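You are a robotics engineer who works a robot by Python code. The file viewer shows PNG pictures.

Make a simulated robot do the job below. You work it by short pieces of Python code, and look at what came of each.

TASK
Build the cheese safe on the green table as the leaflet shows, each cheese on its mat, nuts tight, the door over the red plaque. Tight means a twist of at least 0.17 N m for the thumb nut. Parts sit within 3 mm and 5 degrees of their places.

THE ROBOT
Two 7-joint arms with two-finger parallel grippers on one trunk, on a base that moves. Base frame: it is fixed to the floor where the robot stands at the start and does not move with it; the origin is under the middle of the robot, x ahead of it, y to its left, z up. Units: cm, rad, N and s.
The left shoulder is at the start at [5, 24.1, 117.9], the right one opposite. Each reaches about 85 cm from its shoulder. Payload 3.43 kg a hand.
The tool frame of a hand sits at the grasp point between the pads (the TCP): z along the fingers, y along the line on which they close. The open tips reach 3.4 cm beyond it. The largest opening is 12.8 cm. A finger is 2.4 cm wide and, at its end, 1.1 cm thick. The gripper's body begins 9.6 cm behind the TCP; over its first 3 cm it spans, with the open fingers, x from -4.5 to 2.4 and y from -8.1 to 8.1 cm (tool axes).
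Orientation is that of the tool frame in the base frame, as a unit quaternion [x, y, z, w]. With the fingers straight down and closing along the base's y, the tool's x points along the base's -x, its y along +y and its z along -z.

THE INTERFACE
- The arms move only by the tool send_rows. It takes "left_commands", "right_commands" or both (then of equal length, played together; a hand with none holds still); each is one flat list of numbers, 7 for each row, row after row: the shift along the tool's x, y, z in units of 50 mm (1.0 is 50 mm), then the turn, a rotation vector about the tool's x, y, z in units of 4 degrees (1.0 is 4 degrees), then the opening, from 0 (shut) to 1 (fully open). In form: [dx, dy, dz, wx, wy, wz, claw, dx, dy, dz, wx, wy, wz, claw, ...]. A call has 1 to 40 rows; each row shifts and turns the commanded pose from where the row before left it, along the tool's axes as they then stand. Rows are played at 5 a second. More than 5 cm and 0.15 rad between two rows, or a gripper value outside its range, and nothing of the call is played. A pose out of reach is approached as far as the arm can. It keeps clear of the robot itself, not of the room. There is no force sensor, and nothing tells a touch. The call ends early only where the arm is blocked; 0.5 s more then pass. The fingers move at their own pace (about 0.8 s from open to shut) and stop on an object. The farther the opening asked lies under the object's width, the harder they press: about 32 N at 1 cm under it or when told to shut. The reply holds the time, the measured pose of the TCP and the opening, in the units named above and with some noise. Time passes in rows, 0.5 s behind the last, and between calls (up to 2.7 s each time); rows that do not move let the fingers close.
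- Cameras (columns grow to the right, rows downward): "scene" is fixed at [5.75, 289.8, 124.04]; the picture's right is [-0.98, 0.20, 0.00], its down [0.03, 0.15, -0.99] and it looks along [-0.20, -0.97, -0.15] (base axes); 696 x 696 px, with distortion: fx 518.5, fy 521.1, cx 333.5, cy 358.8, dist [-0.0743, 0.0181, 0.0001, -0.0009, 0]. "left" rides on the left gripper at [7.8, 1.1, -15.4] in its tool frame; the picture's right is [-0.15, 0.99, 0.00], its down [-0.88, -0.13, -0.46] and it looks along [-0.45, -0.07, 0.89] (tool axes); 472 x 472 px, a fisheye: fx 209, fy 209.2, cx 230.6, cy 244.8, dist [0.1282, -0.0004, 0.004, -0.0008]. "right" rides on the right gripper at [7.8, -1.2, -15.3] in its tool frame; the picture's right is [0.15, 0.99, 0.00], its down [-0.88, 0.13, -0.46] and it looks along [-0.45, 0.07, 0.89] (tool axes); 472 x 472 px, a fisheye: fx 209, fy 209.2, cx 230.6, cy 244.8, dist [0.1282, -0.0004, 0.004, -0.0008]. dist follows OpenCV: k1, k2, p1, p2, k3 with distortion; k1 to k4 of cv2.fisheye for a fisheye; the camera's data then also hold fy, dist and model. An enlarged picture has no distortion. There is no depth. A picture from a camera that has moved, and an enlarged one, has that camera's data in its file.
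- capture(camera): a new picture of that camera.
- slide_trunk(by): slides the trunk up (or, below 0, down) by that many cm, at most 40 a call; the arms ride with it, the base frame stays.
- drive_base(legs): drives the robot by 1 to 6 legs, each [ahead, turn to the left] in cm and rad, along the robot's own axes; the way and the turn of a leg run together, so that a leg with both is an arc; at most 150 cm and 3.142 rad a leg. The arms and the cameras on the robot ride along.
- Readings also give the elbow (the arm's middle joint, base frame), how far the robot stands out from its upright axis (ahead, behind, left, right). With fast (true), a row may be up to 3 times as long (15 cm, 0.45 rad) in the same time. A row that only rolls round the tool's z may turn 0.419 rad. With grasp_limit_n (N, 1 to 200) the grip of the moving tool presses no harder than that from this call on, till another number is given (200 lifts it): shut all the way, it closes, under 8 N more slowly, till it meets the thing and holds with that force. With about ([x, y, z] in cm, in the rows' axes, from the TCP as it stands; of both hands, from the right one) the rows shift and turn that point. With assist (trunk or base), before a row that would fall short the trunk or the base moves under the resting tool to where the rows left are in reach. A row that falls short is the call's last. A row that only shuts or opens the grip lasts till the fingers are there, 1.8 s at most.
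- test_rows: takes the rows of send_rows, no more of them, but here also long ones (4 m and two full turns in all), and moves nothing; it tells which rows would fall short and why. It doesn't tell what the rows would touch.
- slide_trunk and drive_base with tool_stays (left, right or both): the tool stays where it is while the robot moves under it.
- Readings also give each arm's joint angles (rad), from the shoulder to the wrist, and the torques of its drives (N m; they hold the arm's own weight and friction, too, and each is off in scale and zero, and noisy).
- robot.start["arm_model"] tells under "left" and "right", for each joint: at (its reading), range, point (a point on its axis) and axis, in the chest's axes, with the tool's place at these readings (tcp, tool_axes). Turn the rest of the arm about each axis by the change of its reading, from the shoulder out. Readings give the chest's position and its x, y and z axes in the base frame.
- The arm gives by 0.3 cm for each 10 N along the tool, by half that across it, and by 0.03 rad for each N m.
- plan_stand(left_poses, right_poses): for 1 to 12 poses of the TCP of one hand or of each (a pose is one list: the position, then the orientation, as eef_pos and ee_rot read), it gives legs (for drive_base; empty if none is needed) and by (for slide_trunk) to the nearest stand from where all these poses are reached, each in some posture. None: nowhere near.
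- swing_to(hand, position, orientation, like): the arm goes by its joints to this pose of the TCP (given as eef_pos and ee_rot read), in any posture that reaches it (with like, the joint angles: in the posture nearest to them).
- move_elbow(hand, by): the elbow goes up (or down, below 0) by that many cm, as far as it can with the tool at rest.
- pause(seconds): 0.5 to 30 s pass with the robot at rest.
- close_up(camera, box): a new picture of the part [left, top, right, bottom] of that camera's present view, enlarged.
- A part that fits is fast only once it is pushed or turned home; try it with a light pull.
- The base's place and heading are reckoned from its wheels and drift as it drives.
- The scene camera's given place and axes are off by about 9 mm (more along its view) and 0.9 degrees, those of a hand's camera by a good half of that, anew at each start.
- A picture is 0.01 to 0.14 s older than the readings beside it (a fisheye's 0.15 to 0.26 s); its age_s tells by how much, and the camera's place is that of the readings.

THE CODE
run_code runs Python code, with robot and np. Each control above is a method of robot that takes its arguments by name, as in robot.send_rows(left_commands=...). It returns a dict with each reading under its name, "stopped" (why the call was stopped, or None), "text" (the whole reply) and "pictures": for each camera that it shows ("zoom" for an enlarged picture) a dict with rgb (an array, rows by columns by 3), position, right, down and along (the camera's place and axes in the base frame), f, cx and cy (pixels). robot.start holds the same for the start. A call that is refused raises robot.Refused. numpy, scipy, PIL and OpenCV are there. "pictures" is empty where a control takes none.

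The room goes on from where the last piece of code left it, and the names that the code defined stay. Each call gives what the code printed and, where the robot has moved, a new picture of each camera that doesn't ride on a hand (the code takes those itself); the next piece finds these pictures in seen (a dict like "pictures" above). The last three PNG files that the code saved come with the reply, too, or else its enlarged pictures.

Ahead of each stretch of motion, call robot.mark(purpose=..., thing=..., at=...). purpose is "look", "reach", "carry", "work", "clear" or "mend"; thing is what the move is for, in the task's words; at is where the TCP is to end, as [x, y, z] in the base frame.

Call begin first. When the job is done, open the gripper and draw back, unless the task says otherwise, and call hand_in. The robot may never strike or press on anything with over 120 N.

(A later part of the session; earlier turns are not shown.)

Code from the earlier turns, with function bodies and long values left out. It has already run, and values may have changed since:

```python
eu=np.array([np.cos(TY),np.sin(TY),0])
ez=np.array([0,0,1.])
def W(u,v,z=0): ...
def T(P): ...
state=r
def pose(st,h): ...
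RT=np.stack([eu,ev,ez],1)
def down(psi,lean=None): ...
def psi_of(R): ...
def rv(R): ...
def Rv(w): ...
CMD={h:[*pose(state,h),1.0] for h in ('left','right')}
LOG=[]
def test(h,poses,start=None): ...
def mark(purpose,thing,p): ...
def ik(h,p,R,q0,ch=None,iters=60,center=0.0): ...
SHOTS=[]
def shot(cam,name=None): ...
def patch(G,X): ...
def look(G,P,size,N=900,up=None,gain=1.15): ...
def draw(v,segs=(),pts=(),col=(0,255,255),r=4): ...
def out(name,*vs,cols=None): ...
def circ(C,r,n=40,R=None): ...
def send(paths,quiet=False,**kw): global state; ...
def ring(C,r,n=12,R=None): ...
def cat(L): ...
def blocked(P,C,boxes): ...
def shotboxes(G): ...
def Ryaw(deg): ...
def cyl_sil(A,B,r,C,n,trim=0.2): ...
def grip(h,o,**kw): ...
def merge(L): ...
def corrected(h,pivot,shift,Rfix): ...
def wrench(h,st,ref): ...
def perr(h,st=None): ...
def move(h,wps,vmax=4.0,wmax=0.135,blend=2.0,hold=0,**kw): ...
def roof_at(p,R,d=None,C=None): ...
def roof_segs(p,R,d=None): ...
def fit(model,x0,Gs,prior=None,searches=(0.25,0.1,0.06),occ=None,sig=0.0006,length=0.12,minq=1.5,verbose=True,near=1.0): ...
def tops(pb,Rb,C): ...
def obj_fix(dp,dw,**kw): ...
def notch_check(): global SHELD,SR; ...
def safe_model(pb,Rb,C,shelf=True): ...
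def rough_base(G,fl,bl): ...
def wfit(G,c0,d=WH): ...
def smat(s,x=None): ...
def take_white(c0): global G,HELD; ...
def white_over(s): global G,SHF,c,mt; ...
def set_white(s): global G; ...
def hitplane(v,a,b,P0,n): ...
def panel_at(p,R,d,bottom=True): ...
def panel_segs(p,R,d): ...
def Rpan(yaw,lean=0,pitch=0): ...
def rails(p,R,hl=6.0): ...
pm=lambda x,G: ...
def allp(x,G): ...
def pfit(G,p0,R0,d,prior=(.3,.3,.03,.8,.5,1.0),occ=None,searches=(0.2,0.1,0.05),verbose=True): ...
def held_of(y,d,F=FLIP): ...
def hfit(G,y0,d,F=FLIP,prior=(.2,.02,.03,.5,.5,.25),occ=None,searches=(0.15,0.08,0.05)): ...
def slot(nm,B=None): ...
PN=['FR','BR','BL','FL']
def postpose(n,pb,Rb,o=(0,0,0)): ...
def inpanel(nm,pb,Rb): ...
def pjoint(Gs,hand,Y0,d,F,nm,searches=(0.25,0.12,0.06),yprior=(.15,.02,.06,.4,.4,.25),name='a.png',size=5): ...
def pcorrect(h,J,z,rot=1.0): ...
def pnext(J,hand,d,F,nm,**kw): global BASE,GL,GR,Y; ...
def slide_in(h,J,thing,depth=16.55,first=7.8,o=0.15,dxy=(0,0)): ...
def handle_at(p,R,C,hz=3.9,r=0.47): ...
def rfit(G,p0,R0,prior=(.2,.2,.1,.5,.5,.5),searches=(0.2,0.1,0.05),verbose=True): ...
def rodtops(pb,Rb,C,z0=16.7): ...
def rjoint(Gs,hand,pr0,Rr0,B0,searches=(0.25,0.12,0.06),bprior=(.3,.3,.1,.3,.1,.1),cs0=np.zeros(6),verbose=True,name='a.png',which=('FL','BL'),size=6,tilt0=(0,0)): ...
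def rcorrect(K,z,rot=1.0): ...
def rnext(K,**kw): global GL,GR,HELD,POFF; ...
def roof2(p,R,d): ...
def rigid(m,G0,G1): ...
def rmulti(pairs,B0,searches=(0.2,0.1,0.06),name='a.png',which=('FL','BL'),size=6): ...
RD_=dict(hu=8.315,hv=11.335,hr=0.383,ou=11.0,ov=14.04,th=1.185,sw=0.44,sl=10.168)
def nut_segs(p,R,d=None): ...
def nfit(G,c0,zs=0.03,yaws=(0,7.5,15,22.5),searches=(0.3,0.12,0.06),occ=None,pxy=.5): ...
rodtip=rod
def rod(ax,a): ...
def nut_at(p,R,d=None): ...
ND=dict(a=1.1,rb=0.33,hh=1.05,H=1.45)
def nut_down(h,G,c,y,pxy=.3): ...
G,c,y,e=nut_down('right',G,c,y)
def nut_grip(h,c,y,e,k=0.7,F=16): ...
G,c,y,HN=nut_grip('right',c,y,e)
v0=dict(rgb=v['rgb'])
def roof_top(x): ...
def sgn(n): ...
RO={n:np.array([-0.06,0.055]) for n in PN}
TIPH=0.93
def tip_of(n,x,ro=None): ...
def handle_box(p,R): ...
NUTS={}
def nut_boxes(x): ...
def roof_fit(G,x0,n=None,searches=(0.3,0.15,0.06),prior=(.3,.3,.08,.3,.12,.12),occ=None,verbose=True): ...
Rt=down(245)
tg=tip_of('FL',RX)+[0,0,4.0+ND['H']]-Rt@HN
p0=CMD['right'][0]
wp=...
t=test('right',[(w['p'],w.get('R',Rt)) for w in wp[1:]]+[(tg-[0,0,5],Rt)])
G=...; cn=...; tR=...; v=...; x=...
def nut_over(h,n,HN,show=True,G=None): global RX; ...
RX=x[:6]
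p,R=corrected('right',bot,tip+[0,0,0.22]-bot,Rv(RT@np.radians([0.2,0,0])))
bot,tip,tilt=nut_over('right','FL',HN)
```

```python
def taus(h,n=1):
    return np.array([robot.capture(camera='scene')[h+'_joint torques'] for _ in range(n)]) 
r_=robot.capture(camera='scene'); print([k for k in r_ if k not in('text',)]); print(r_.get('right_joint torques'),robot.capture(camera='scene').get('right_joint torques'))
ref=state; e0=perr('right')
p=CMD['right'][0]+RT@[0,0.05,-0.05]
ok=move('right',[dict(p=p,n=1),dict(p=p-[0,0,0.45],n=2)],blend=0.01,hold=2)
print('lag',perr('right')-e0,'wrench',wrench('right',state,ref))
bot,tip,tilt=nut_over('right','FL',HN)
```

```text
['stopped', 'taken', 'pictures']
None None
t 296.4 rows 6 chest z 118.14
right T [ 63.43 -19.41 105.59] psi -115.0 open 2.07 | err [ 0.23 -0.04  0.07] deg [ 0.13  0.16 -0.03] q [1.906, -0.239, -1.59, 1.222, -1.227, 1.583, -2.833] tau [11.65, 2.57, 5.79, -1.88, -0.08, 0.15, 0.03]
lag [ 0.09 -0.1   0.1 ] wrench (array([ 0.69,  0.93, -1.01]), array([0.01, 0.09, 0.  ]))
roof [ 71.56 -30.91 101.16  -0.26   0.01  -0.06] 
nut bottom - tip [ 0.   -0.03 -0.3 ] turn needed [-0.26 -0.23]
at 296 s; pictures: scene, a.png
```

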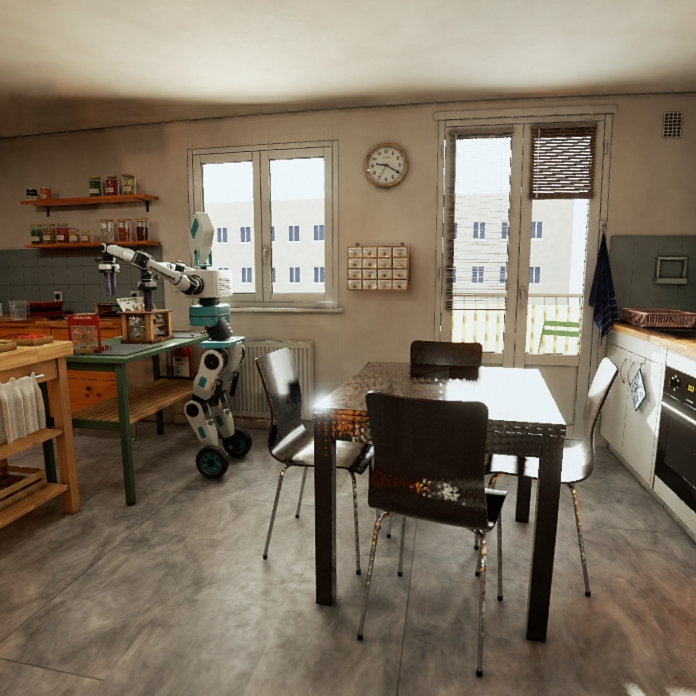

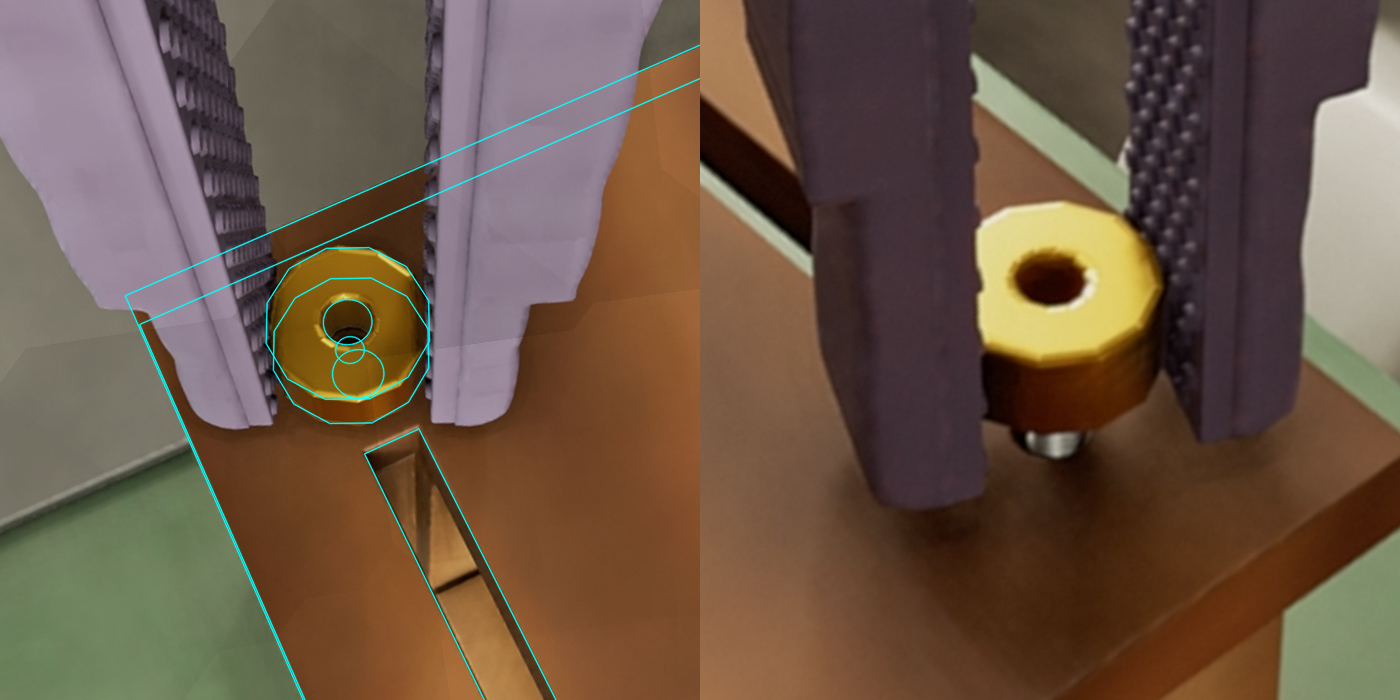

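```python
ref=state; e0=perr('right')
ok=move('right',[dict(p=CMD['right'][0]-[0,0,0.25],n=1)],blend=0.01,hold=2)
print('lag',perr('right')-e0,'wrench',wrench('right',state,ref))
G=shot('right'); tp_,tR=G['tool']; c,y=nfit(G,tp_+tR@HN,zs=0.01,yaws=(psi_of(tR)%30,),pxy=.1,searches=(0.12,0.06)); print(tR.T@(c-tp_))
bot,tip,tilt=nut_over('right','FL',HN,G=G)
```

```text
t 297.3 rows 4 chest z 118.14
right T [ 63.24 -19.44 105.39] psi -115.0 open 2.07 | err [ 0.04 -0.07  0.12] deg [ 0.21  0.08 -0.03] q [1.902, -0.236, -1.592, 1.229, -1.229, 1.578, -2.831] tau [11.64, 3.13, 5.1, -2.17, -0.33, 0.75, 0.02]
lag [-0.19 -0.03  0.05] wrench (array([-1.68,  0.43, -0.11]), array([ 0.5 , -0.25, -0.02]))
nut [ 63.21 -19.49 103.12] yaw 29.1 a,rb [1.1  0.34] res 0.011 51
[0.04 0.02 2.32]
roof [ 71.54 -30.92 101.26  -0.25   0.01  -0.07] 
nut bottom - tip [-0.01  0.01 -0.51] turn needed [-0.42 -0.2 ]
at 297 s; pictures: scene, a.png
```

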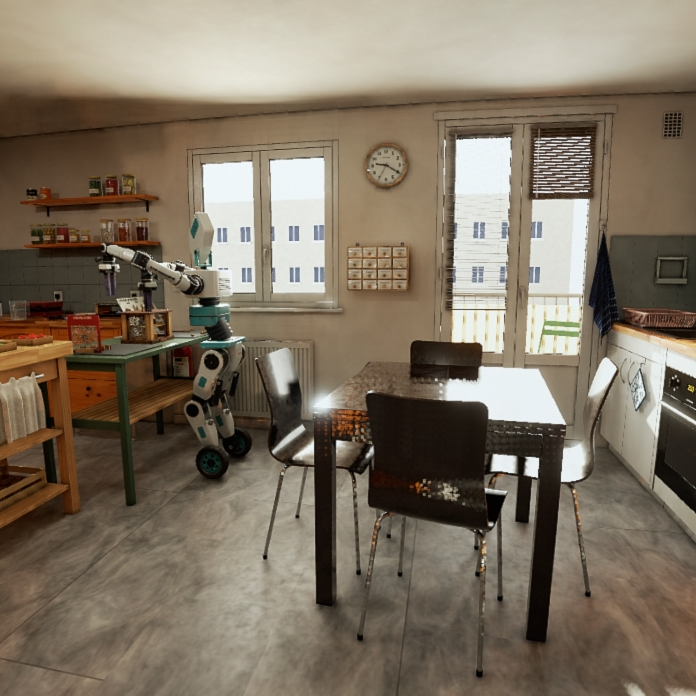

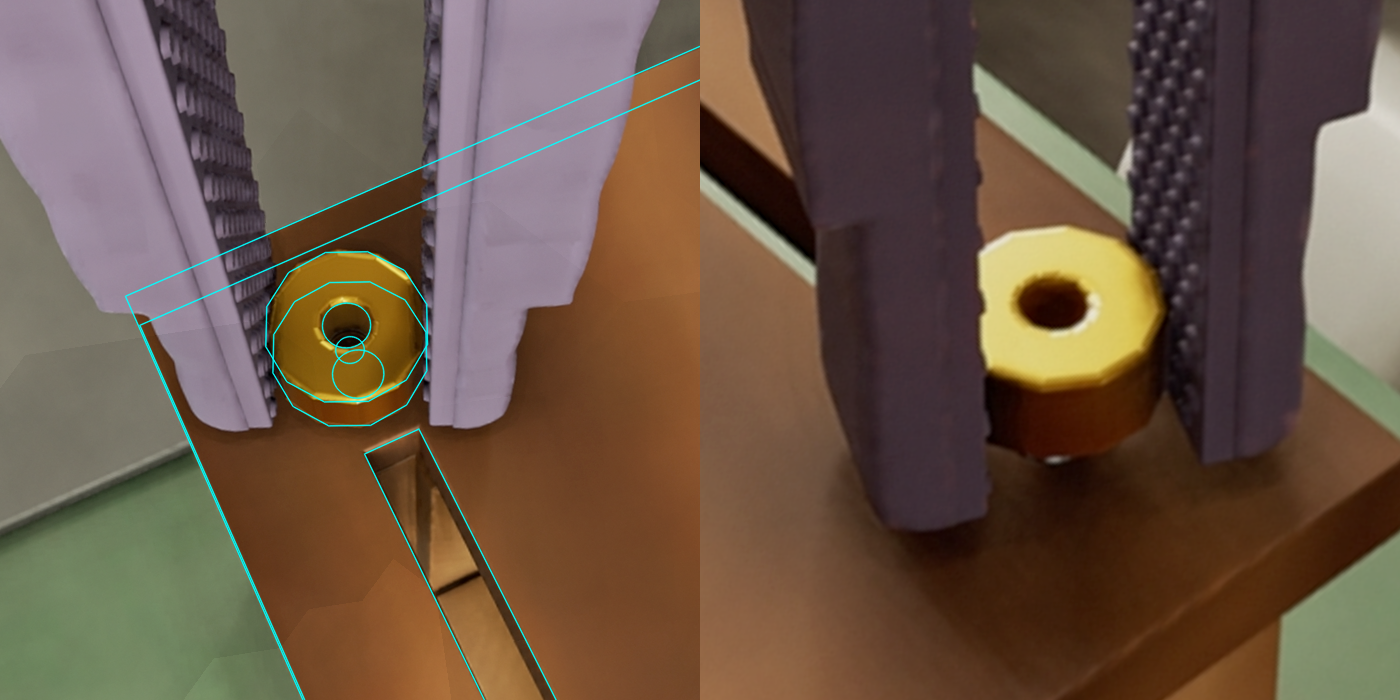

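```python
ref=state; e0=perr('right')
ok=move('right',[dict(p=CMD['right'][0]-[0,0,0.2]+RT@[0.03,0,0],n=1)],blend=0.01,hold=2)
print('lag',perr('right')-e0,'wrench',wrench('right',state,ref))
G=shot('right'); tp_,tR=G['tool']; c,y=nfit(G,tp_+tR@HN,zs=0.01,yaws=(psi_of(tR)%30,),pxy=.1,searches=(0.12,0.06)); print(tR.T@(c-tp_))
bot,tip,tilt=nut_over('right','FL',HN,G=G)
```

```text
t 298.3 rows 4 chest z 118.14
right T [ 63.24 -19.44 105.39] psi -115.0 open 2.07 | err [ 0.01 -0.07  0.32] deg [ 0.29  0.16 -0.03] q [1.902, -0.236, -1.592, 1.229, -1.23, 1.578, -2.831] tau [10.3, 2.45, 3.96, -1.57, -0.21, 0.66, 0.01]
lag [-0.03  0.    0.2 ] wrench (array([0.77, 0.34, 4.31]), array([-0.14,  0.13,  0.01]))
nut [ 63.21 -19.5  103.12] yaw 29.0 a,rb [1.1  0.34] res 0.011 50
[0.04 0.02 2.32]
roof [ 71.54 -30.92 101.26  -0.24   0.01  -0.05] 
nut bottom - tip [-0.01  0.01 -0.51] turn needed [-0.48 -0.22]
at 298 s; pictures: scene, a.png
```

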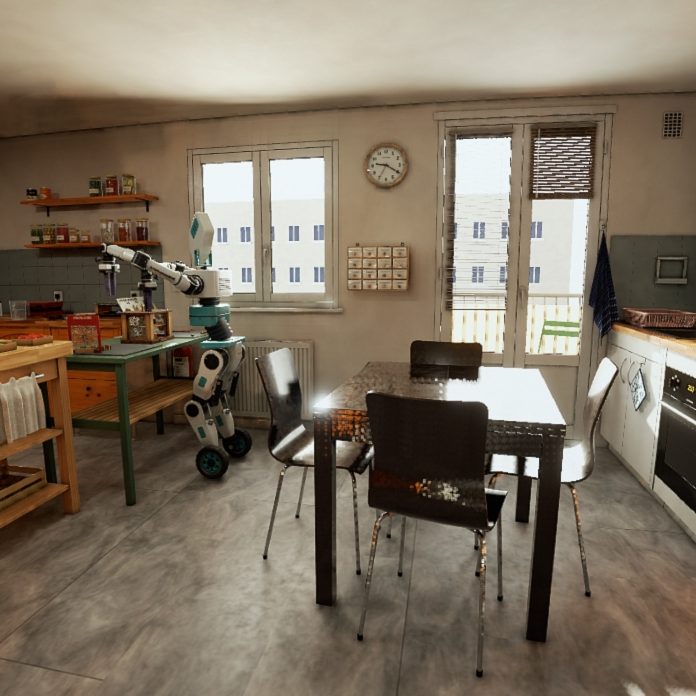

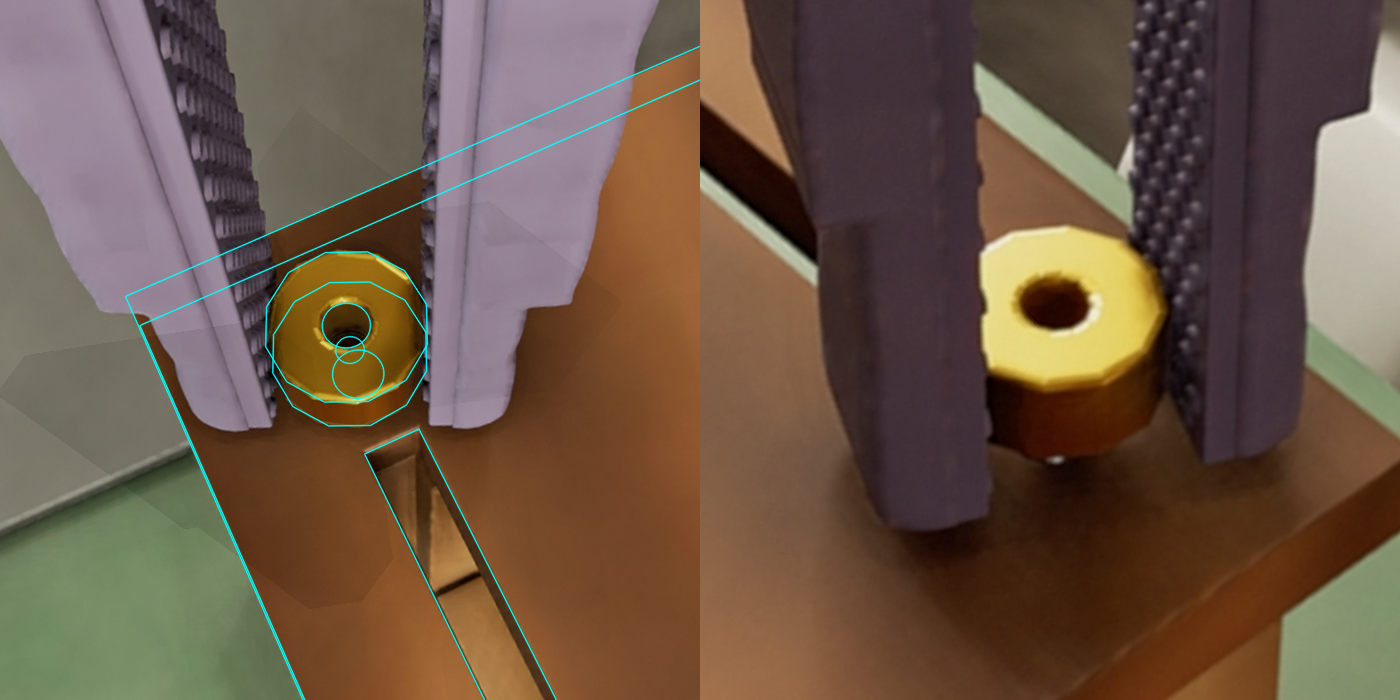

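```python
def roll(h,deg,o=None,rate=23.6,hold=0,**kw):
    "clockwise from above for deg>0"
    global state
    n=int(np.ceil(abs(deg)/rate-1e-9)); o=CMD[h][2] if o is None else o
    rows=[0,0,0,0,0,deg/n/4,o]*n+[0,0,0,0,0,0,o]*hold
    state=robot.send_rows(**{h+'_commands':[float(a) for a in rows]},**kw)
    CMD[h][1]=CMD[h][1]@Rv([0,0,np.radians(deg)]); CMD[h][2]=o
    LOG.append((state['clock'],{k:list(CMD[k]) for k in CMD},{k:v for k,v in state.items() if k not in('pictures','text')}))
    extra={k:v for k,v in state.items() if k not in robot.start and 'joints allow' not in k}
    p,R=pose(state,h); print('t',state['clock'],'roll',deg,'q7',state[h+'_joint angles'][6],'tau',state[h+'_joint torques'],'err',perr(h),np.degrees(rv(CMD[h][1].T@R)),'open',state[h+'_opening'],state['stopped'],extra or '')
    return not state['stopped'] and not any('short' in k for k in extra)
def nut_state(h,n,show=True):
    "nut on its rod: height of its bottom over the roof, flats, and the hand's axis against the rod"
    global RX
    G=shot(h); tp_,tR=G['tool']; tip=tip_of(n,RX)
    nb=[(tip+[0,0,0.3],Rv([0,0,a]),(1.15,1.15,.9)) for a in(0,.52,1.05)]
    RX=roof_fit(G,RX,occ=nb,searches=(0.35,0.15,0.06),verbose=False,prior=(.3,.3,.1,.8,.12,.12)); tip=tip_of(n,RX); p,R=roof_top(RX)
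    best=None
    for y0 in (0,10,20):
        m=lambda x,G: nut_at(tip+RT@[x[0],x[1],x[2]-TIPH+ND['H']],Ryaw(x[3]))
        x=fit(m,[0,0,GAP.get(n,0.4),y0],[G],prior=[.02,.02,.3,10],searches=(0.2,0.1,0.05),length=0.08,verbose=False)
        G_,idx,d,X=fit.O[0]; mm=m(x,G); nn=np.cross(mm[0][idx]-G['full']['position'],mm[1][idx]); nn/=np.linalg.norm(nn,axis=1)[:,None]
        sc=np.minimum(abs(((X-G['full']['position'])*nn).sum(1)),0.04).mean()
        if best is None or sc<best[0]: best=(sc,x)
    sc,x=best; c=tip+RT@[x[0],x[1],x[2]-TIPH+ND['H']]; e=tR.T@(c-tp_); GAP[n]=x[2]
    print('roof',RX[:4],'gap %.3f'%x[2],'off',x[:2],'flats-psi %.1f'%((x[3]-psi_of(tR)+15)%30-15),'in tool',e,'res %.3f'%sc,'tilt',T(np.degrees(np.cross(-tR[:,2],R[:,2])))[:2])
    if show:
        v=look(G,c,8,N=600,up=-tR[:,0]); draw(v,roof_segs(p,R)+nut_segs(c,Ryaw(x[3])))
        o='left' if h=='right' else 'right'; v2=look(shot(o),tip+[0,0,.2],7,N=600,up=ez); v3=look(shot('scene'),tip,9,N=600,up=ez); out('a.png',v,v2,v3)
    return dict(G=G,c=c,e=e,gap=x[2],dpsi=(x[3]-psi_of(tR)+15)%30-15,yaw=x[3])
GAP={'FL':0.42}
mark('work','thumb nut',CMD['right'][0]-[0,0,0.2])
ok=roll('right',180,hold=1); S=nut_state('right','FL')
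```

```text
t 300.5 roll 180 q7 0.23 tau [10.45, 3.3, 4.27, -3.9, -0.68, -1.41, 0.04] err [-0.08 -0.33  0.09] [ 0.17 -0.21  0.28] open 2.07 None 
roof [ 71.29 -31.01 101.22  -1.35] gap 0.819 off [ 0.02 -0.07] flats-psi 3.7 in tool [ 0.22 -0.04  1.81] res 0.017 tilt [ 0.04 -0.19]
at 300 s; pictures: scene, a.png
```

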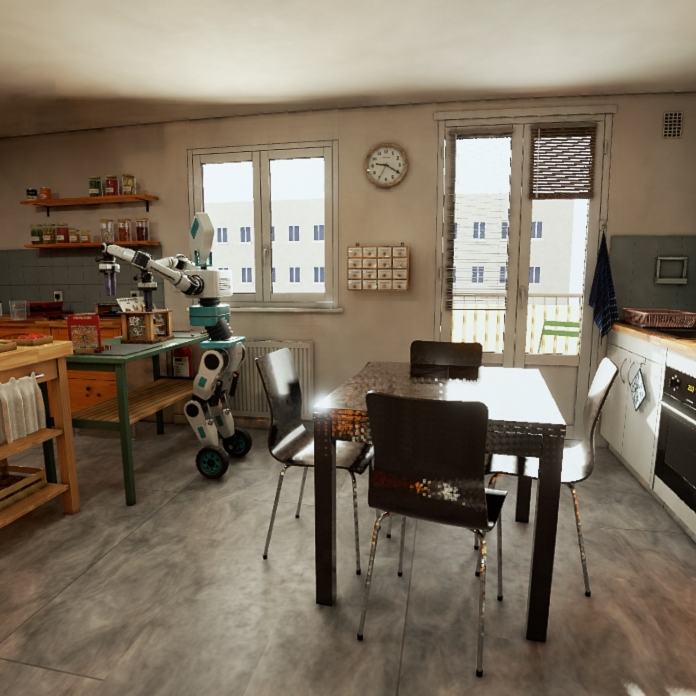

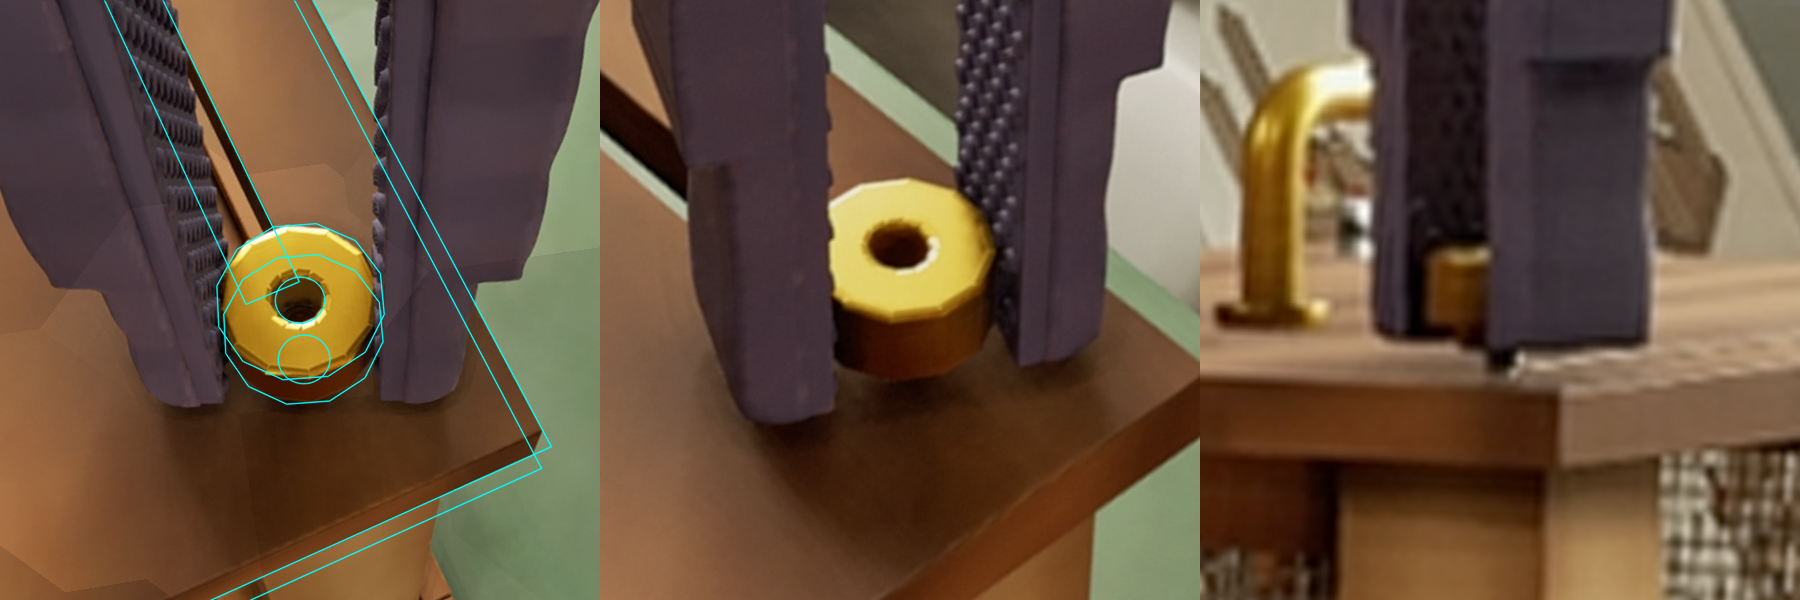

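```python
Ls=[G for G in SHOTS if G['cam']=='left' and G['clock']>293]
G=shot('left'); Ls.append(G); look(G,tip_of('FL',RX),14)
RX0=np.array([71.54,-30.92,101.2,-0.25,0,0])
for G in Ls:
    x=roof_fit(G,RX0,searches=(0.5,0.25,0.12,0.06),verbose=False,prior=(.5,.5,.1,1,.12,.12)); tip=tip_of('FL',x)
    # nut in the same picture
    tp_,tR=pose(G['st'],'right'); c0=tp_+tR@HN
    fb=[(tp_+tR@[0,s*1.75,-3],tR,(1.25,0.68,6.4)) for s in(-1,1)]
    m=lambda y,G: nut_at(tip+RT@y[:3],Ryaw(y[3]))
    y=fit(m,[0,0,(c0-tip)[2],psi_of(tR)],[dict(G,st=dict(G['st']))],prior=[.03,.03,.3,3],searches=(0.25,0.12,0.06),length=0.08,verbose=False,occ=fb)
    print(G['clock'],'roof',x[:4],'tip',T(tip),'nut top - tip',y[:3],'gap',round(y[2]-1.45+TIPH,3),len(G['tiles']))
v=look(G,tip,10,N=800,up=ez); draw(v,roof_segs(*roof_top(x))+nut_segs(tip+RT@y[:3],Ryaw(y[3])))
GR=shot('right'); x=roof_fit(GR,x,searches=(0.4,0.2,0.1,0.06),prior=(.5,.5,.1,1,.12,.12)); tip=tip_of('FL',x); tp_,tR=GR['tool']; print(T(tip),tR.T@(tip-tp_))
c,y=nfit(GR,tp_+tR@HN,zs=0.01,yaws=(psi_of(tR)%30,),pxy=.1,searches=(0.12,0.06)); print(tR.T@(c-tp_),T(c-tip))
v2=look(GR,tip,16,N=800,up=-tR[:,0]); draw(v2,roof_segs(*roof_top(x))+nut_segs(c,Ryaw(y))); out('a.png',v,v2)
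for t,C_,st in LOG[-3:]: print(st['right_joint angles'],st['right_joint torques'])
```

```text
293.8 roof [ 71.4  -31.   101.18  -0.37] tip [ 63.1  -19.56 102.18] nut top - tip [ 0.06 -0.06  5.64] gap 5.118 4
295.1 roof [ 71.36 -31.05 101.17  -0.15] tip [ 63.01 -19.64 102.14] nut top - tip [ 0.04 -0.05  1.75] gap 1.233 1
296.4 roof [ 71.38 -31.03 101.12  -0.15] tip [ 63.04 -19.62 102.09] nut top - tip [ 0.03 -0.03  1.26] gap 0.741 1
297.3 roof [ 71.36 -31.05 101.13  -0.15] tip [ 63.02 -19.64 102.1 ] nut top - tip [ 0.01 -0.01  0.97] gap 0.453 1
298.3 roof [ 71.35 -31.05 101.13  -0.14] tip [ 63.01 -19.64 102.11] nut top - tip [ 0.   -0.01  0.97] gap 0.447 1
300.5 roof [ 71.36 -31.04 101.16  -0.41] tip [ 63.06 -19.59 102.11] nut top - tip [-0.01  0.    0.93] gap 0.411 6
300.5 roof [ 71.36 -31.04 101.16  -0.4 ] tip [ 63.06 -19.59 102.11] nut top - tip [-0.01  0.01  0.92] gap 0.401 7
fit [71.303, -31.258, 101.2, -1.311, 0.286, 0.036] 
 sd [0.007, 0.005, 0.019, 0.035, 0.072, 0.108] [(47, 45, 0.54)]
[ 63.19 -19.68 102.19] [0.05 0.03 3.12]
nut [ 63.17 -19.71 103.  ] yaw 28.6 a,rb [1.1  0.34] res 0.01 49
[0.02 0.02 2.32] [-0.02 -0.03  0.8 ]
[1.902, -0.236, -1.592, 1.229, -1.229, 1.578, -2.831] [11.64, 3.13, 5.1, -2.17, -0.33, 0.75, 0.02]
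[1.902, -0.236, -1.592, 1.229, -1.23, 1.578, -2.831] [10.3, 2.45, 3.96, -1.57, -0.21, 0.66, 0.01]
[2.093, -0.26, -1.813, 1.232, -0.958, 1.415, 0.23] [10.45, 3.3, 4.27, -3.9, -0.68, -1.41, 0.04]
at 300 s; pictures: a.png
```

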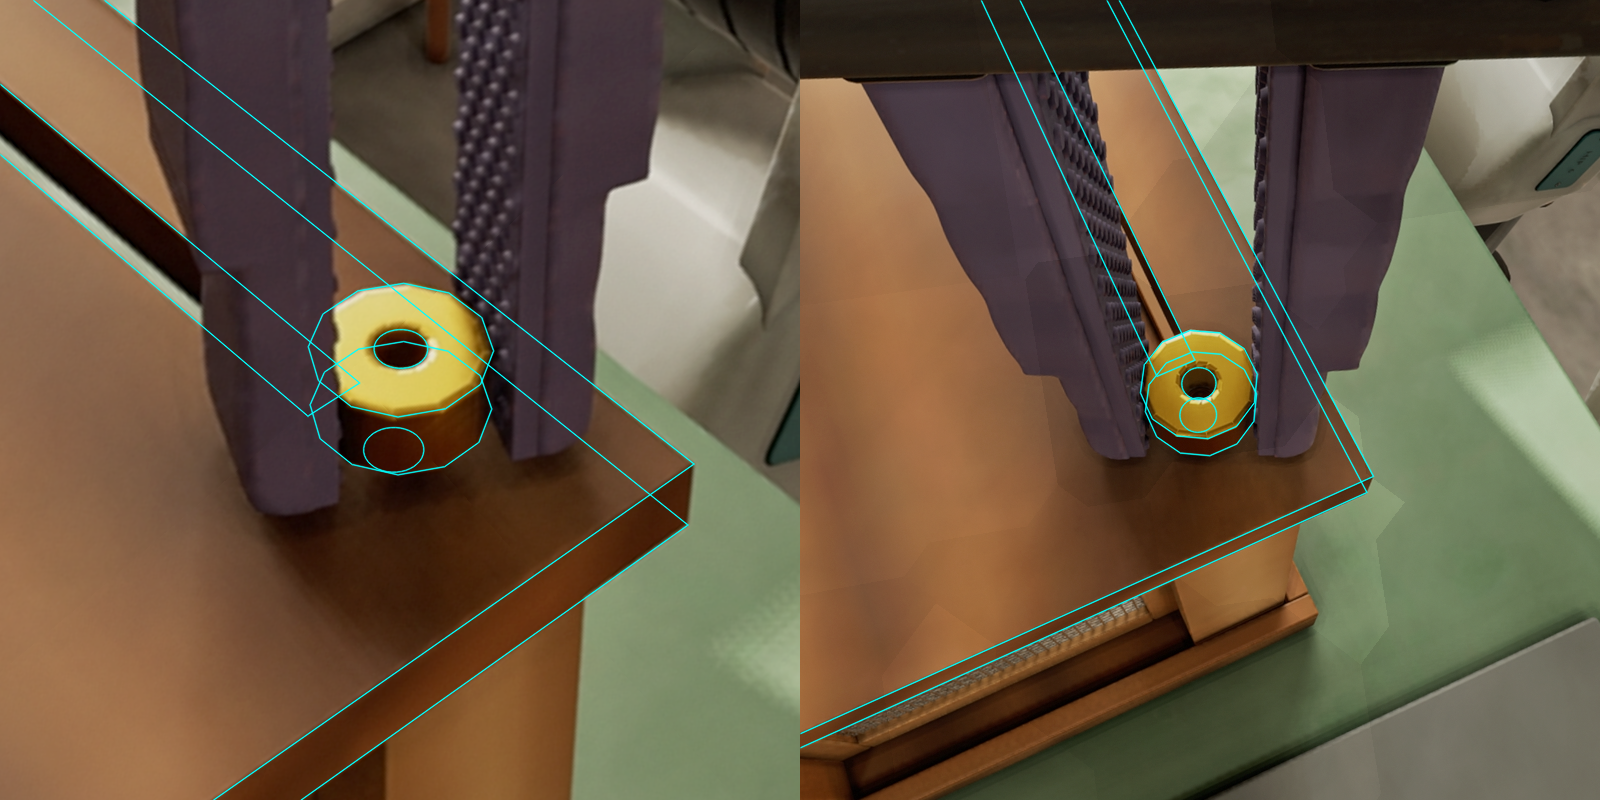

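```python
def side_nut(cam,n,g0,show=True,x0=None,occ_hand=None):
    "nut and roof from the resting hand's camera"
    global RXS
    G=shot(cam); h='right' if cam=='left' else 'left'; look(G,tip_of(n,RXS),12,N=100)
    tip=tip_of(n,RXS); nb=[(tip+[0,0,0.3],Rv([0,0,a]),(1.15,1.15,.9)) for a in(0,.52,1.05)]
    RXS=roof_fit(G,RXS,searches=(0.4,0.2,0.1,0.06),verbose=False,prior=(.5,.5,.1,1,.12,.12),occ=nb); tip=tip_of(n,RXS)
    tp_,tR=pose(state,h); op=state[h+'_opening']; fb=[(tp_+tR@[0,s*(op/2+.7),-3],tR,(1.25,0.68,6.4)) for s in(-1,1)]
    y=fit(lambda y,G: nut_at(tip+RT@y[:3],Ryaw(y[3])),[0,0,g0+1.45-TIPH,psi_of(tR)],[G],prior=[.02,.02,.3,5],searches=(0.2,0.1,0.06),length=0.08,verbose=False,occ=fb)
    print('side: roof',RXS[:4],'tip',T(tip),'gap',round(y[2]-1.45+TIPH,3),'flats-psi %.1f'%((y[3]-psi_of(tR)+15)%30-15)); return y[2]-1.45+TIPH
RXS=np.array([71.36,-31.04,101.16,-0.4,0,0]); RX=np.array([71.45,-31.05,101.2,-0.4,0,0])
ok=roll('right',150); 
grip('right',0.27,quiet=True); print(perr('right'),state['right_joint angles'],state['right_joint torques'])
g=side_nut('left','FL',0.36); GAP['FL']=g
S=nut_state('right','FL')
```

```text
t 302.3 roll 150 q7 2.854 tau [10.66, 4.85, 3.91, -3.78, -0.73, 0.01, 0.04] err [ 0.05 -0.01  0.27] [-0.07 -0.12  0.14] open 2.07 None 
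[ 0.12 -0.07 -0.01] [2.075, -0.258, -1.803, 1.23, -0.981, 1.417, 2.854] [11.13, 3.59, 5.17, -3.2, -0.05, 0.0, -0.03]
side: roof [ 71.33 -31.05 101.21  -0.4 ] tip [ 63.04 -19.6  102.17] gap 0.356 flats-psi -3.8
roof [ 71.4  -30.91 101.21  -0.22] gap 0.390 off [-0.   -0.02] flats-psi -7.0 in tool [-0.08  0.19  1.99] res 0.010 tilt [-0.34 -0.17]
at 303 s; pictures: scene, a.png
```

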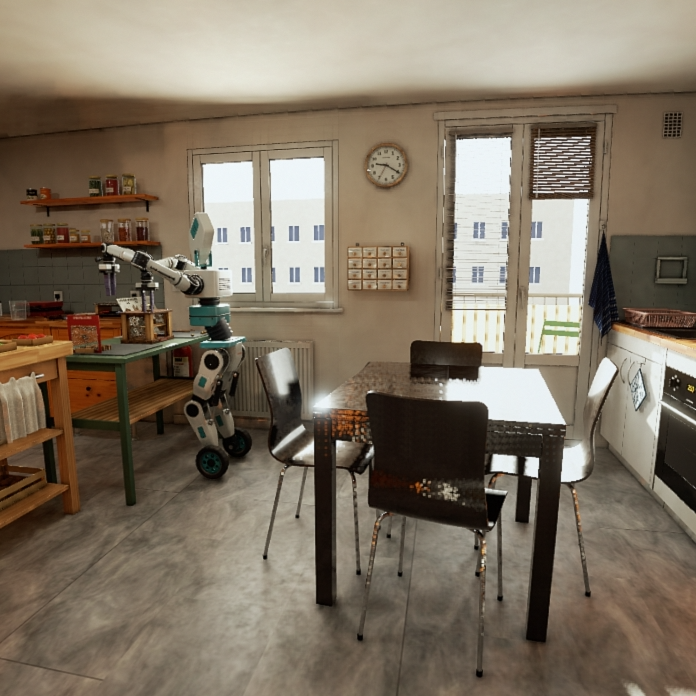

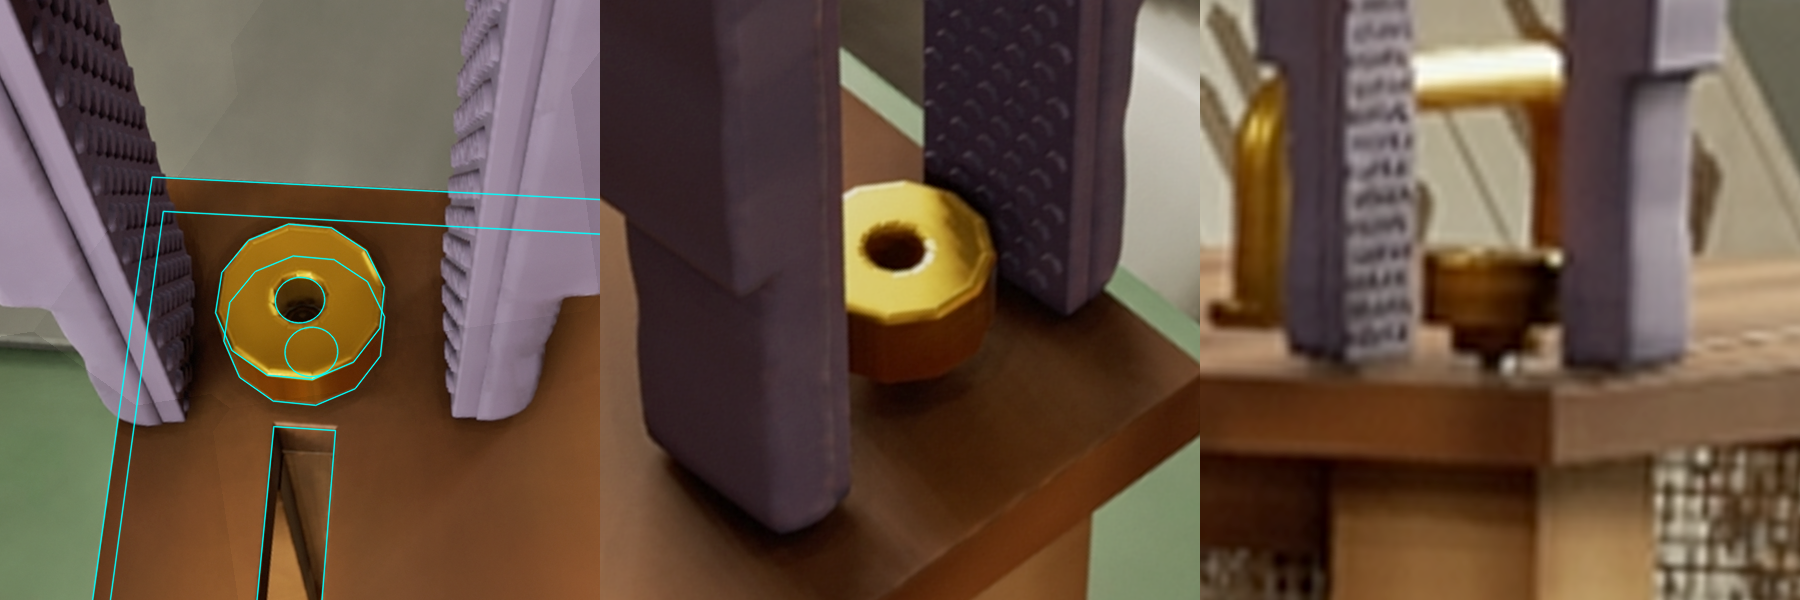

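```python
def shift_row(h,d,o=None,hold=0):
    p,R,o0=CMD[h]; o=o0 if o is None else o
    return send({h:[(p+d,R,o)]*(1+hold)},quiet=True)
def rows_for(h,items,**kw):
    "items: ('s',world shift) ('r',deg) ('o',opening) ('h',n); one call"
    global state
    p,R,o=CMD[h]; p=p.copy(); rows=[]
    for k,a in items:
        if k=='s': rows+=[*(R.T@a/5),0,0,0,o]; p=p+a
        elif k=='o': o=a; rows+=[0,0,0,0,0,0,o]
        elif k=='h': rows+=[0,0,0,0,0,0,o]*a
        else:
            n=int(np.ceil(abs(a)/23.9-1e-9)); rows+=[0,0,0,0,0,a/n/4,o]*n; R=R@Rv([0,0,np.radians(a)])
    state=robot.send_rows(**{h+'_commands':[float(a) for a in rows]},**kw); CMD[h]=[p,R,o]
    LOG.append((state['clock'],{k:list(CMD[k]) for k in CMD},{k:v for k,v in state.items() if k not in('pictures','text')}))
    extra={k:v for k,v in state.items() if k not in robot.start and 'joints allow' not in k}
    pm_,Rm=pose(state,h); print('t',state['clock'],'q',state[h+'_joint angles'],'tau',state[h+'_joint torques'],'err',perr(h),np.degrees(rv(CMD[h][1].T@Rm)),'open',state[h+'_opening'],state['stopped'],extra or '')
    return not state['stopped'] and not any('short' in k for k in extra)
ok=rows_for('right',[('s',RT@[-0.11,0.04,0.12]),('r',-324),('h',2)])
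g=side_nut('left','FL',0.36); GAP['FL']=g
S=nut_state('right','FL')
```

```text
t 306.5 q [1.754, -0.255, -1.415, 1.223, -1.442, 1.731, -2.69] tau [12.17, 0.57, 5.81, -1.03, -0.1, 0.1, 0.03] err [ 0.15 -0.07 -0.03] [ 0.14  0.06 -0.14] open 3.49 None 
side: roof [ 71.37 -31.03 101.18  -0.41] tip [ 63.08 -19.59 102.14] gap 0.349 flats-psi -0.0
roof [ 71.49 -30.76 101.28   1.15] gap 0.688 off [ 0.07 -0.06] flats-psi -2.5 in tool [0.26 0.09 1.86] res 0.021 tilt [-0.17  0.03]
at 307 s; pictures: scene, a.png
```

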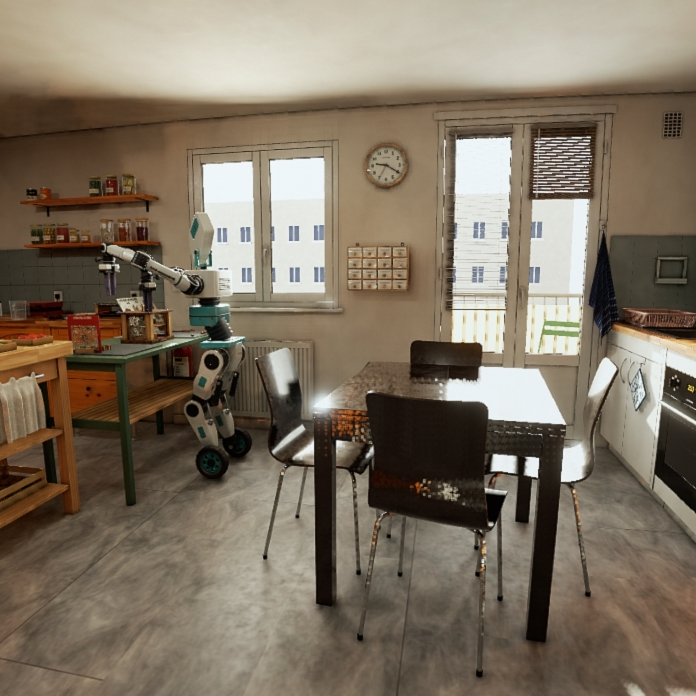

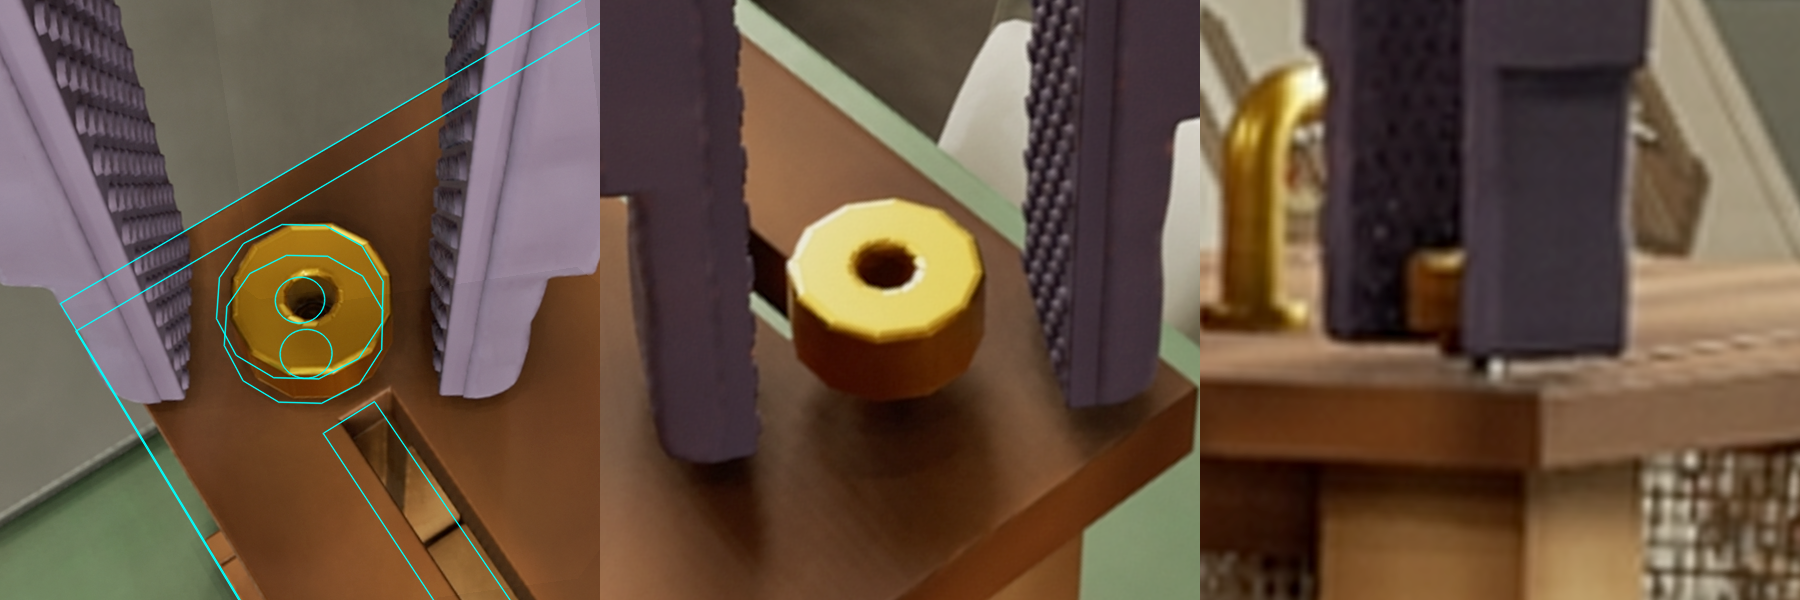

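```python
def nscore(G,c,yaw):
    P,Tn,B=nut_at(c,Ryaw(yaw)); C=G['full']['position']; k=~blocked(P,C,B+shotboxes(G)); P,Tn=P[k],Tn[k]
    n=np.cross(P-C,Tn); n/=np.linalg.norm(n,axis=1)[:,None]
    X=P[None]+np.array([-.05,.05])[:,None,None]*n[None]; im=patch(G,X).astype(float)
    return np.minimum(np.linalg.norm(im[0]-im[1],axis=1),60).mean()
def nfind(h,z,G=None,r=0.45,show=True):
    "the nut between the fingers, its top at z in the tool"
    G=G or shot(h); tp_,tR=G['tool']; c0=tp_+tR@[0,0,z]; look(G,c0,5,N=100); ps_=psi_of(tR)
    g=np.arange(-r,r+.01,0.075); sc=sorted([(-nscore(G,c0+tR@[a,b,0],ps_),a,b) for a in g for b in g])[:3]; best=None
    for s,a,b in sc:
        for dy in (0,-10,10):
            c1=c0+tR@[a,b,0]; m=lambda x,G: nut_at(c1+RT@[x[0],x[1],0],Ryaw(x[2]))
            x=fit(m,[0,0,ps_+dy],[G],prior=[.2,.2,10],searches=(0.12,0.07,0.05),length=0.08,verbose=False)
            G_,idx,d,X=fit.O[0]; mm=m(x,G); nn=np.cross(mm[0][idx]-G['full']['position'],mm[1][idx]); nn/=np.linalg.norm(nn,axis=1)[:,None]
            res=np.minimum(abs(((X-G['full']['position'])*nn).sum(1)),0.04).mean()
            if best is None or res<best[0]: best=(res,c1+RT@[x[0],x[1],0],x[2])
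    res,c,y=best; e=tR.T@(c-tp_); dpsi=(y-ps_+15)%30-15; print('nut in tool',e,'flats-psi %.1f'%dpsi,'res %.3f'%res)
    v=look(G,c,6,N=500,up=-tR[:,0]); draw(v,nut_segs(c,Ryaw(y)))
    if show: out('a.png',v)
    return dict(G=G,c=c,e=e,dpsi=dpsi,v=v,res=res,w=tR@[e[0],e[1],0])
import time; t0=time.time(); S=nfind('right',2.12); print(time.time()-t0, T(S['w']))
```

```text
nut in tool [ 0.13 -0.06  2.12] flats-psi 0.2 res 0.015
19.182153701782227 [-0.02 -0.14 -0.  ]
at 307 s; pictures: a.png
```

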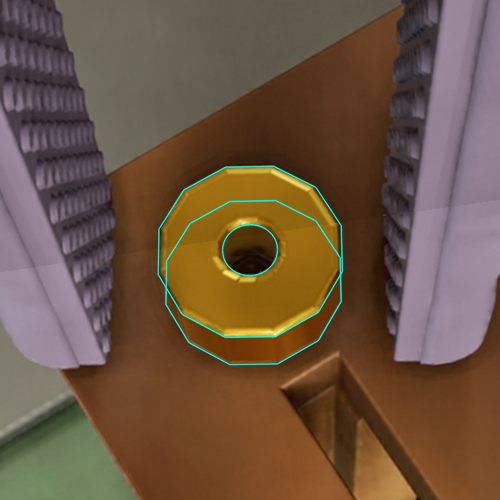

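```python
def nfind(h,z,G=None,r=0.45,show=True):
    "the nut between the fingers, its top at z in the tool"
    G=G or shot(h); tp_,tR=G['tool']; c0=tp_+tR@[0,0,z]; look(G,c0,5,N=100); ps_=psi_of(tR); C=G['full']['position']
    P,Tn,B=nut_at(c0,Ryaw(ps_)); k=~blocked(P,C,B+shotboxes(G)); P,Tn=P[k],Tn[k]; n=np.cross(P-C,Tn); n/=np.linalg.norm(n,axis=1)[:,None]
    g=np.arange(-r,r+.01,0.05); D=np.array([tR@[a,b,0] for a in g for b in g])
    im=[patch(G,D[:,None]+P[None]+s*n[None]).astype(float) for s in(-.05,.05)]; sc=np.minimum(np.linalg.norm(im[0]-im[1],axis=2),60).mean(1)
    c1=c0+D[np.argmax(sc)]; best=None
    for dy in (0,-10,10):
        m=lambda x,G: nut_at(c1+RT@[x[0],x[1],0],Ryaw(x[2]))
        x=fit(m,[0,0,ps_+dy],[G],prior=[.2,.2,10],searches=(0.12,0.06),length=0.08,verbose=False)
        G_,idx,d,X=fit.O[0]; mm=m(x,G); nn=np.cross(mm[0][idx]-C,mm[1][idx]); nn/=np.linalg.norm(nn,axis=1)[:,None]
        res=np.minimum(abs(((X-C)*nn).sum(1)),0.04).mean()
        if best is None or res<best[0]: best=(res,c1+RT@[x[0],x[1],0],x[2])
    res,c,y=best; e=tR.T@(c-tp_); dpsi=(y-ps_+15)%30-15; print('nut in tool',e,'flats-psi %.1f'%dpsi,'res %.3f'%res)
    v=look(G,c,6,N=500,up=-tR[:,0]); draw(v,nut_segs(c,Ryaw(y)))
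    if show: out('a.png',v)
    return dict(G=G,c=c,e=e,dpsi=dpsi,v=v,res=res,w=tR@[e[0],e[1],0])
ok=rows_for('right',[('s',0.7*S['w']),('o',0.0),('r',330)])
if ok and abs(state['right_joint torques'][6])<0.12:
    ok=rows_for('right',[('o',0.27),('r',-330),('h',2)])
    g=side_nut('left','FL',0.26); S=nfind('right',2.2)
```

```text
t 311.2 q [2.075, -0.258, -1.798, 1.237, -0.988, 1.419, 2.962] tau [11.25, 2.94, 5.39, -3.48, 0.04, 0.23, -0.05] err [ 0.14 -0.08  0.11] [ 0.03 -0.05 -0.16] open 2.07 None 
t 315.2 q [1.747, -0.244, -1.412, 1.239, -1.445, 1.728, -2.683] tau [11.37, 0.53, 6.06, -1.01, 0.06, 0.11, 0.05] err [ 0.11 -0.13  0.09] [-0.05 -0.12 -0.03] open 3.46 None 
side: roof [ 71.43 -31.03 101.23  -0.41] tip [ 63.14 -19.58 102.2 ] gap 0.268 flats-psi 3.6
nut in tool [-0.05 -0.06  2.2 ] flats-psi 7.7 res 0.014
at 315 s; pictures: scene, a.png
```

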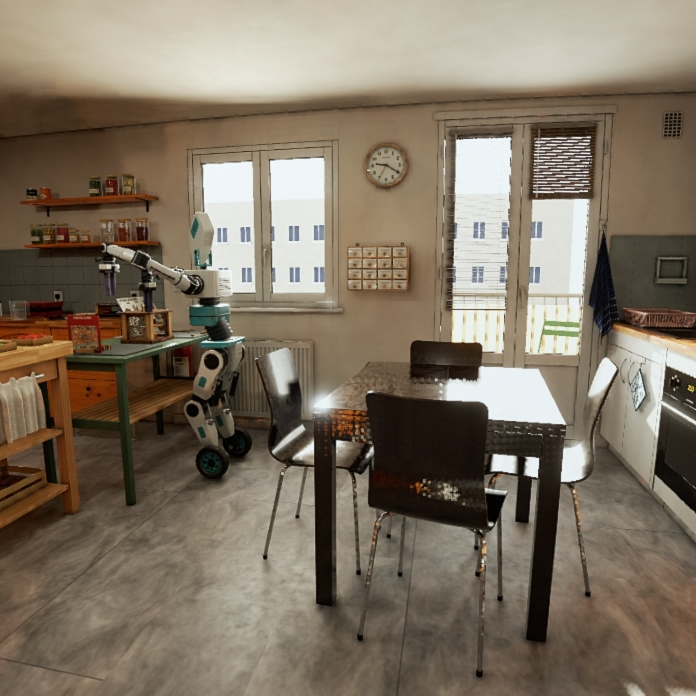

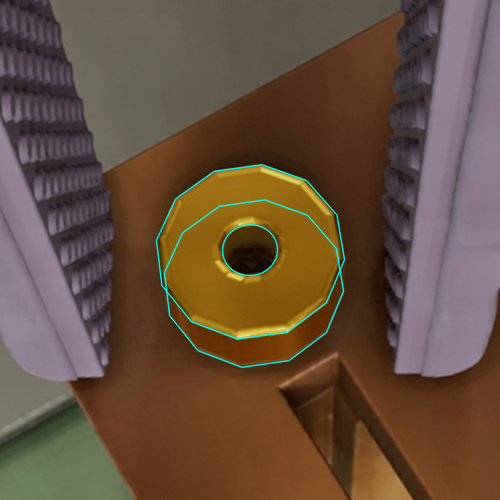

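```python
def stroke(h,S,deg=330,dz=-0.09,k=0.6):
    d=(k*S['w'] if np.linalg.norm(S['w'])>0.06 else np.zeros(3))+[0,0,dz]
    ok=rows_for(h,[('s',d),('o',0.0),('r',deg)]); return ok,state[h+'_joint torques'][6]
for i in range(2):
    ok,t7=stroke('right',S)
    if not ok or abs(t7)>0.13: break
    ok=rows_for('right',[('o',0.27),('r',-330),('h',2)])
    g=side_nut('left','FL',g-0.09); S=nfind('right',2.2)
```

```text
t 319.4 q [2.068, -0.257, -1.789, 1.236, -0.998, 1.431, 2.969] tau [12.28, 3.82, 6.67, -3.7, 0.03, -0.88, 0.05] err [ 0.01 -0.14 -0.01] [ 0.26  0.23 -0.01] open 2.09 None 
t 323.4 q [1.745, -0.25, -1.408, 1.225, -1.445, 1.735, -2.691] tau [12.25, 1.04, 5.84, -0.38, -0.01, 0.0, 0.06] err [0.13 0.01 0.06] [-0.26  0.18 -0.03] open 3.47 None 
side: roof [ 71.43 -31.05 101.23  -0.42] tip [ 63.14 -19.6  102.2 ] gap 0.195 flats-psi -3.7
nut in tool [0.03 0.01 2.2 ] flats-psi -7.8 res 0.014
t 327.9 q [2.059, -0.258, -1.78, 1.232, -1.009, 1.44, 2.976] tau [11.98, 2.59, 6.63, -3.74, 0.41, -1.05, 0.08] err [ 0.07 -0.16  0.04] [0.04 0.36 0.41] open 2.07 None 
t 331.6 q [1.745, -0.251, -1.41, 1.227, -1.449, 1.737, -2.691] tau [12.19, 1.35, 5.84, -0.52, -0.1, -0.04, 0.05] err [ 0.12 -0.05 -0.02] [ 0.21  0.21 -0.25] open 3.5 None 
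side: roof [ 71.42 -31.02 101.22  -0.41] tip [ 63.13 -19.57 102.19] gap 0.097 flats-psi 3.8
nut in tool [0.01 0.06 2.2 ] flats-psi 9.0 res 0.015
at 332 s; pictures: scene, a.png
```

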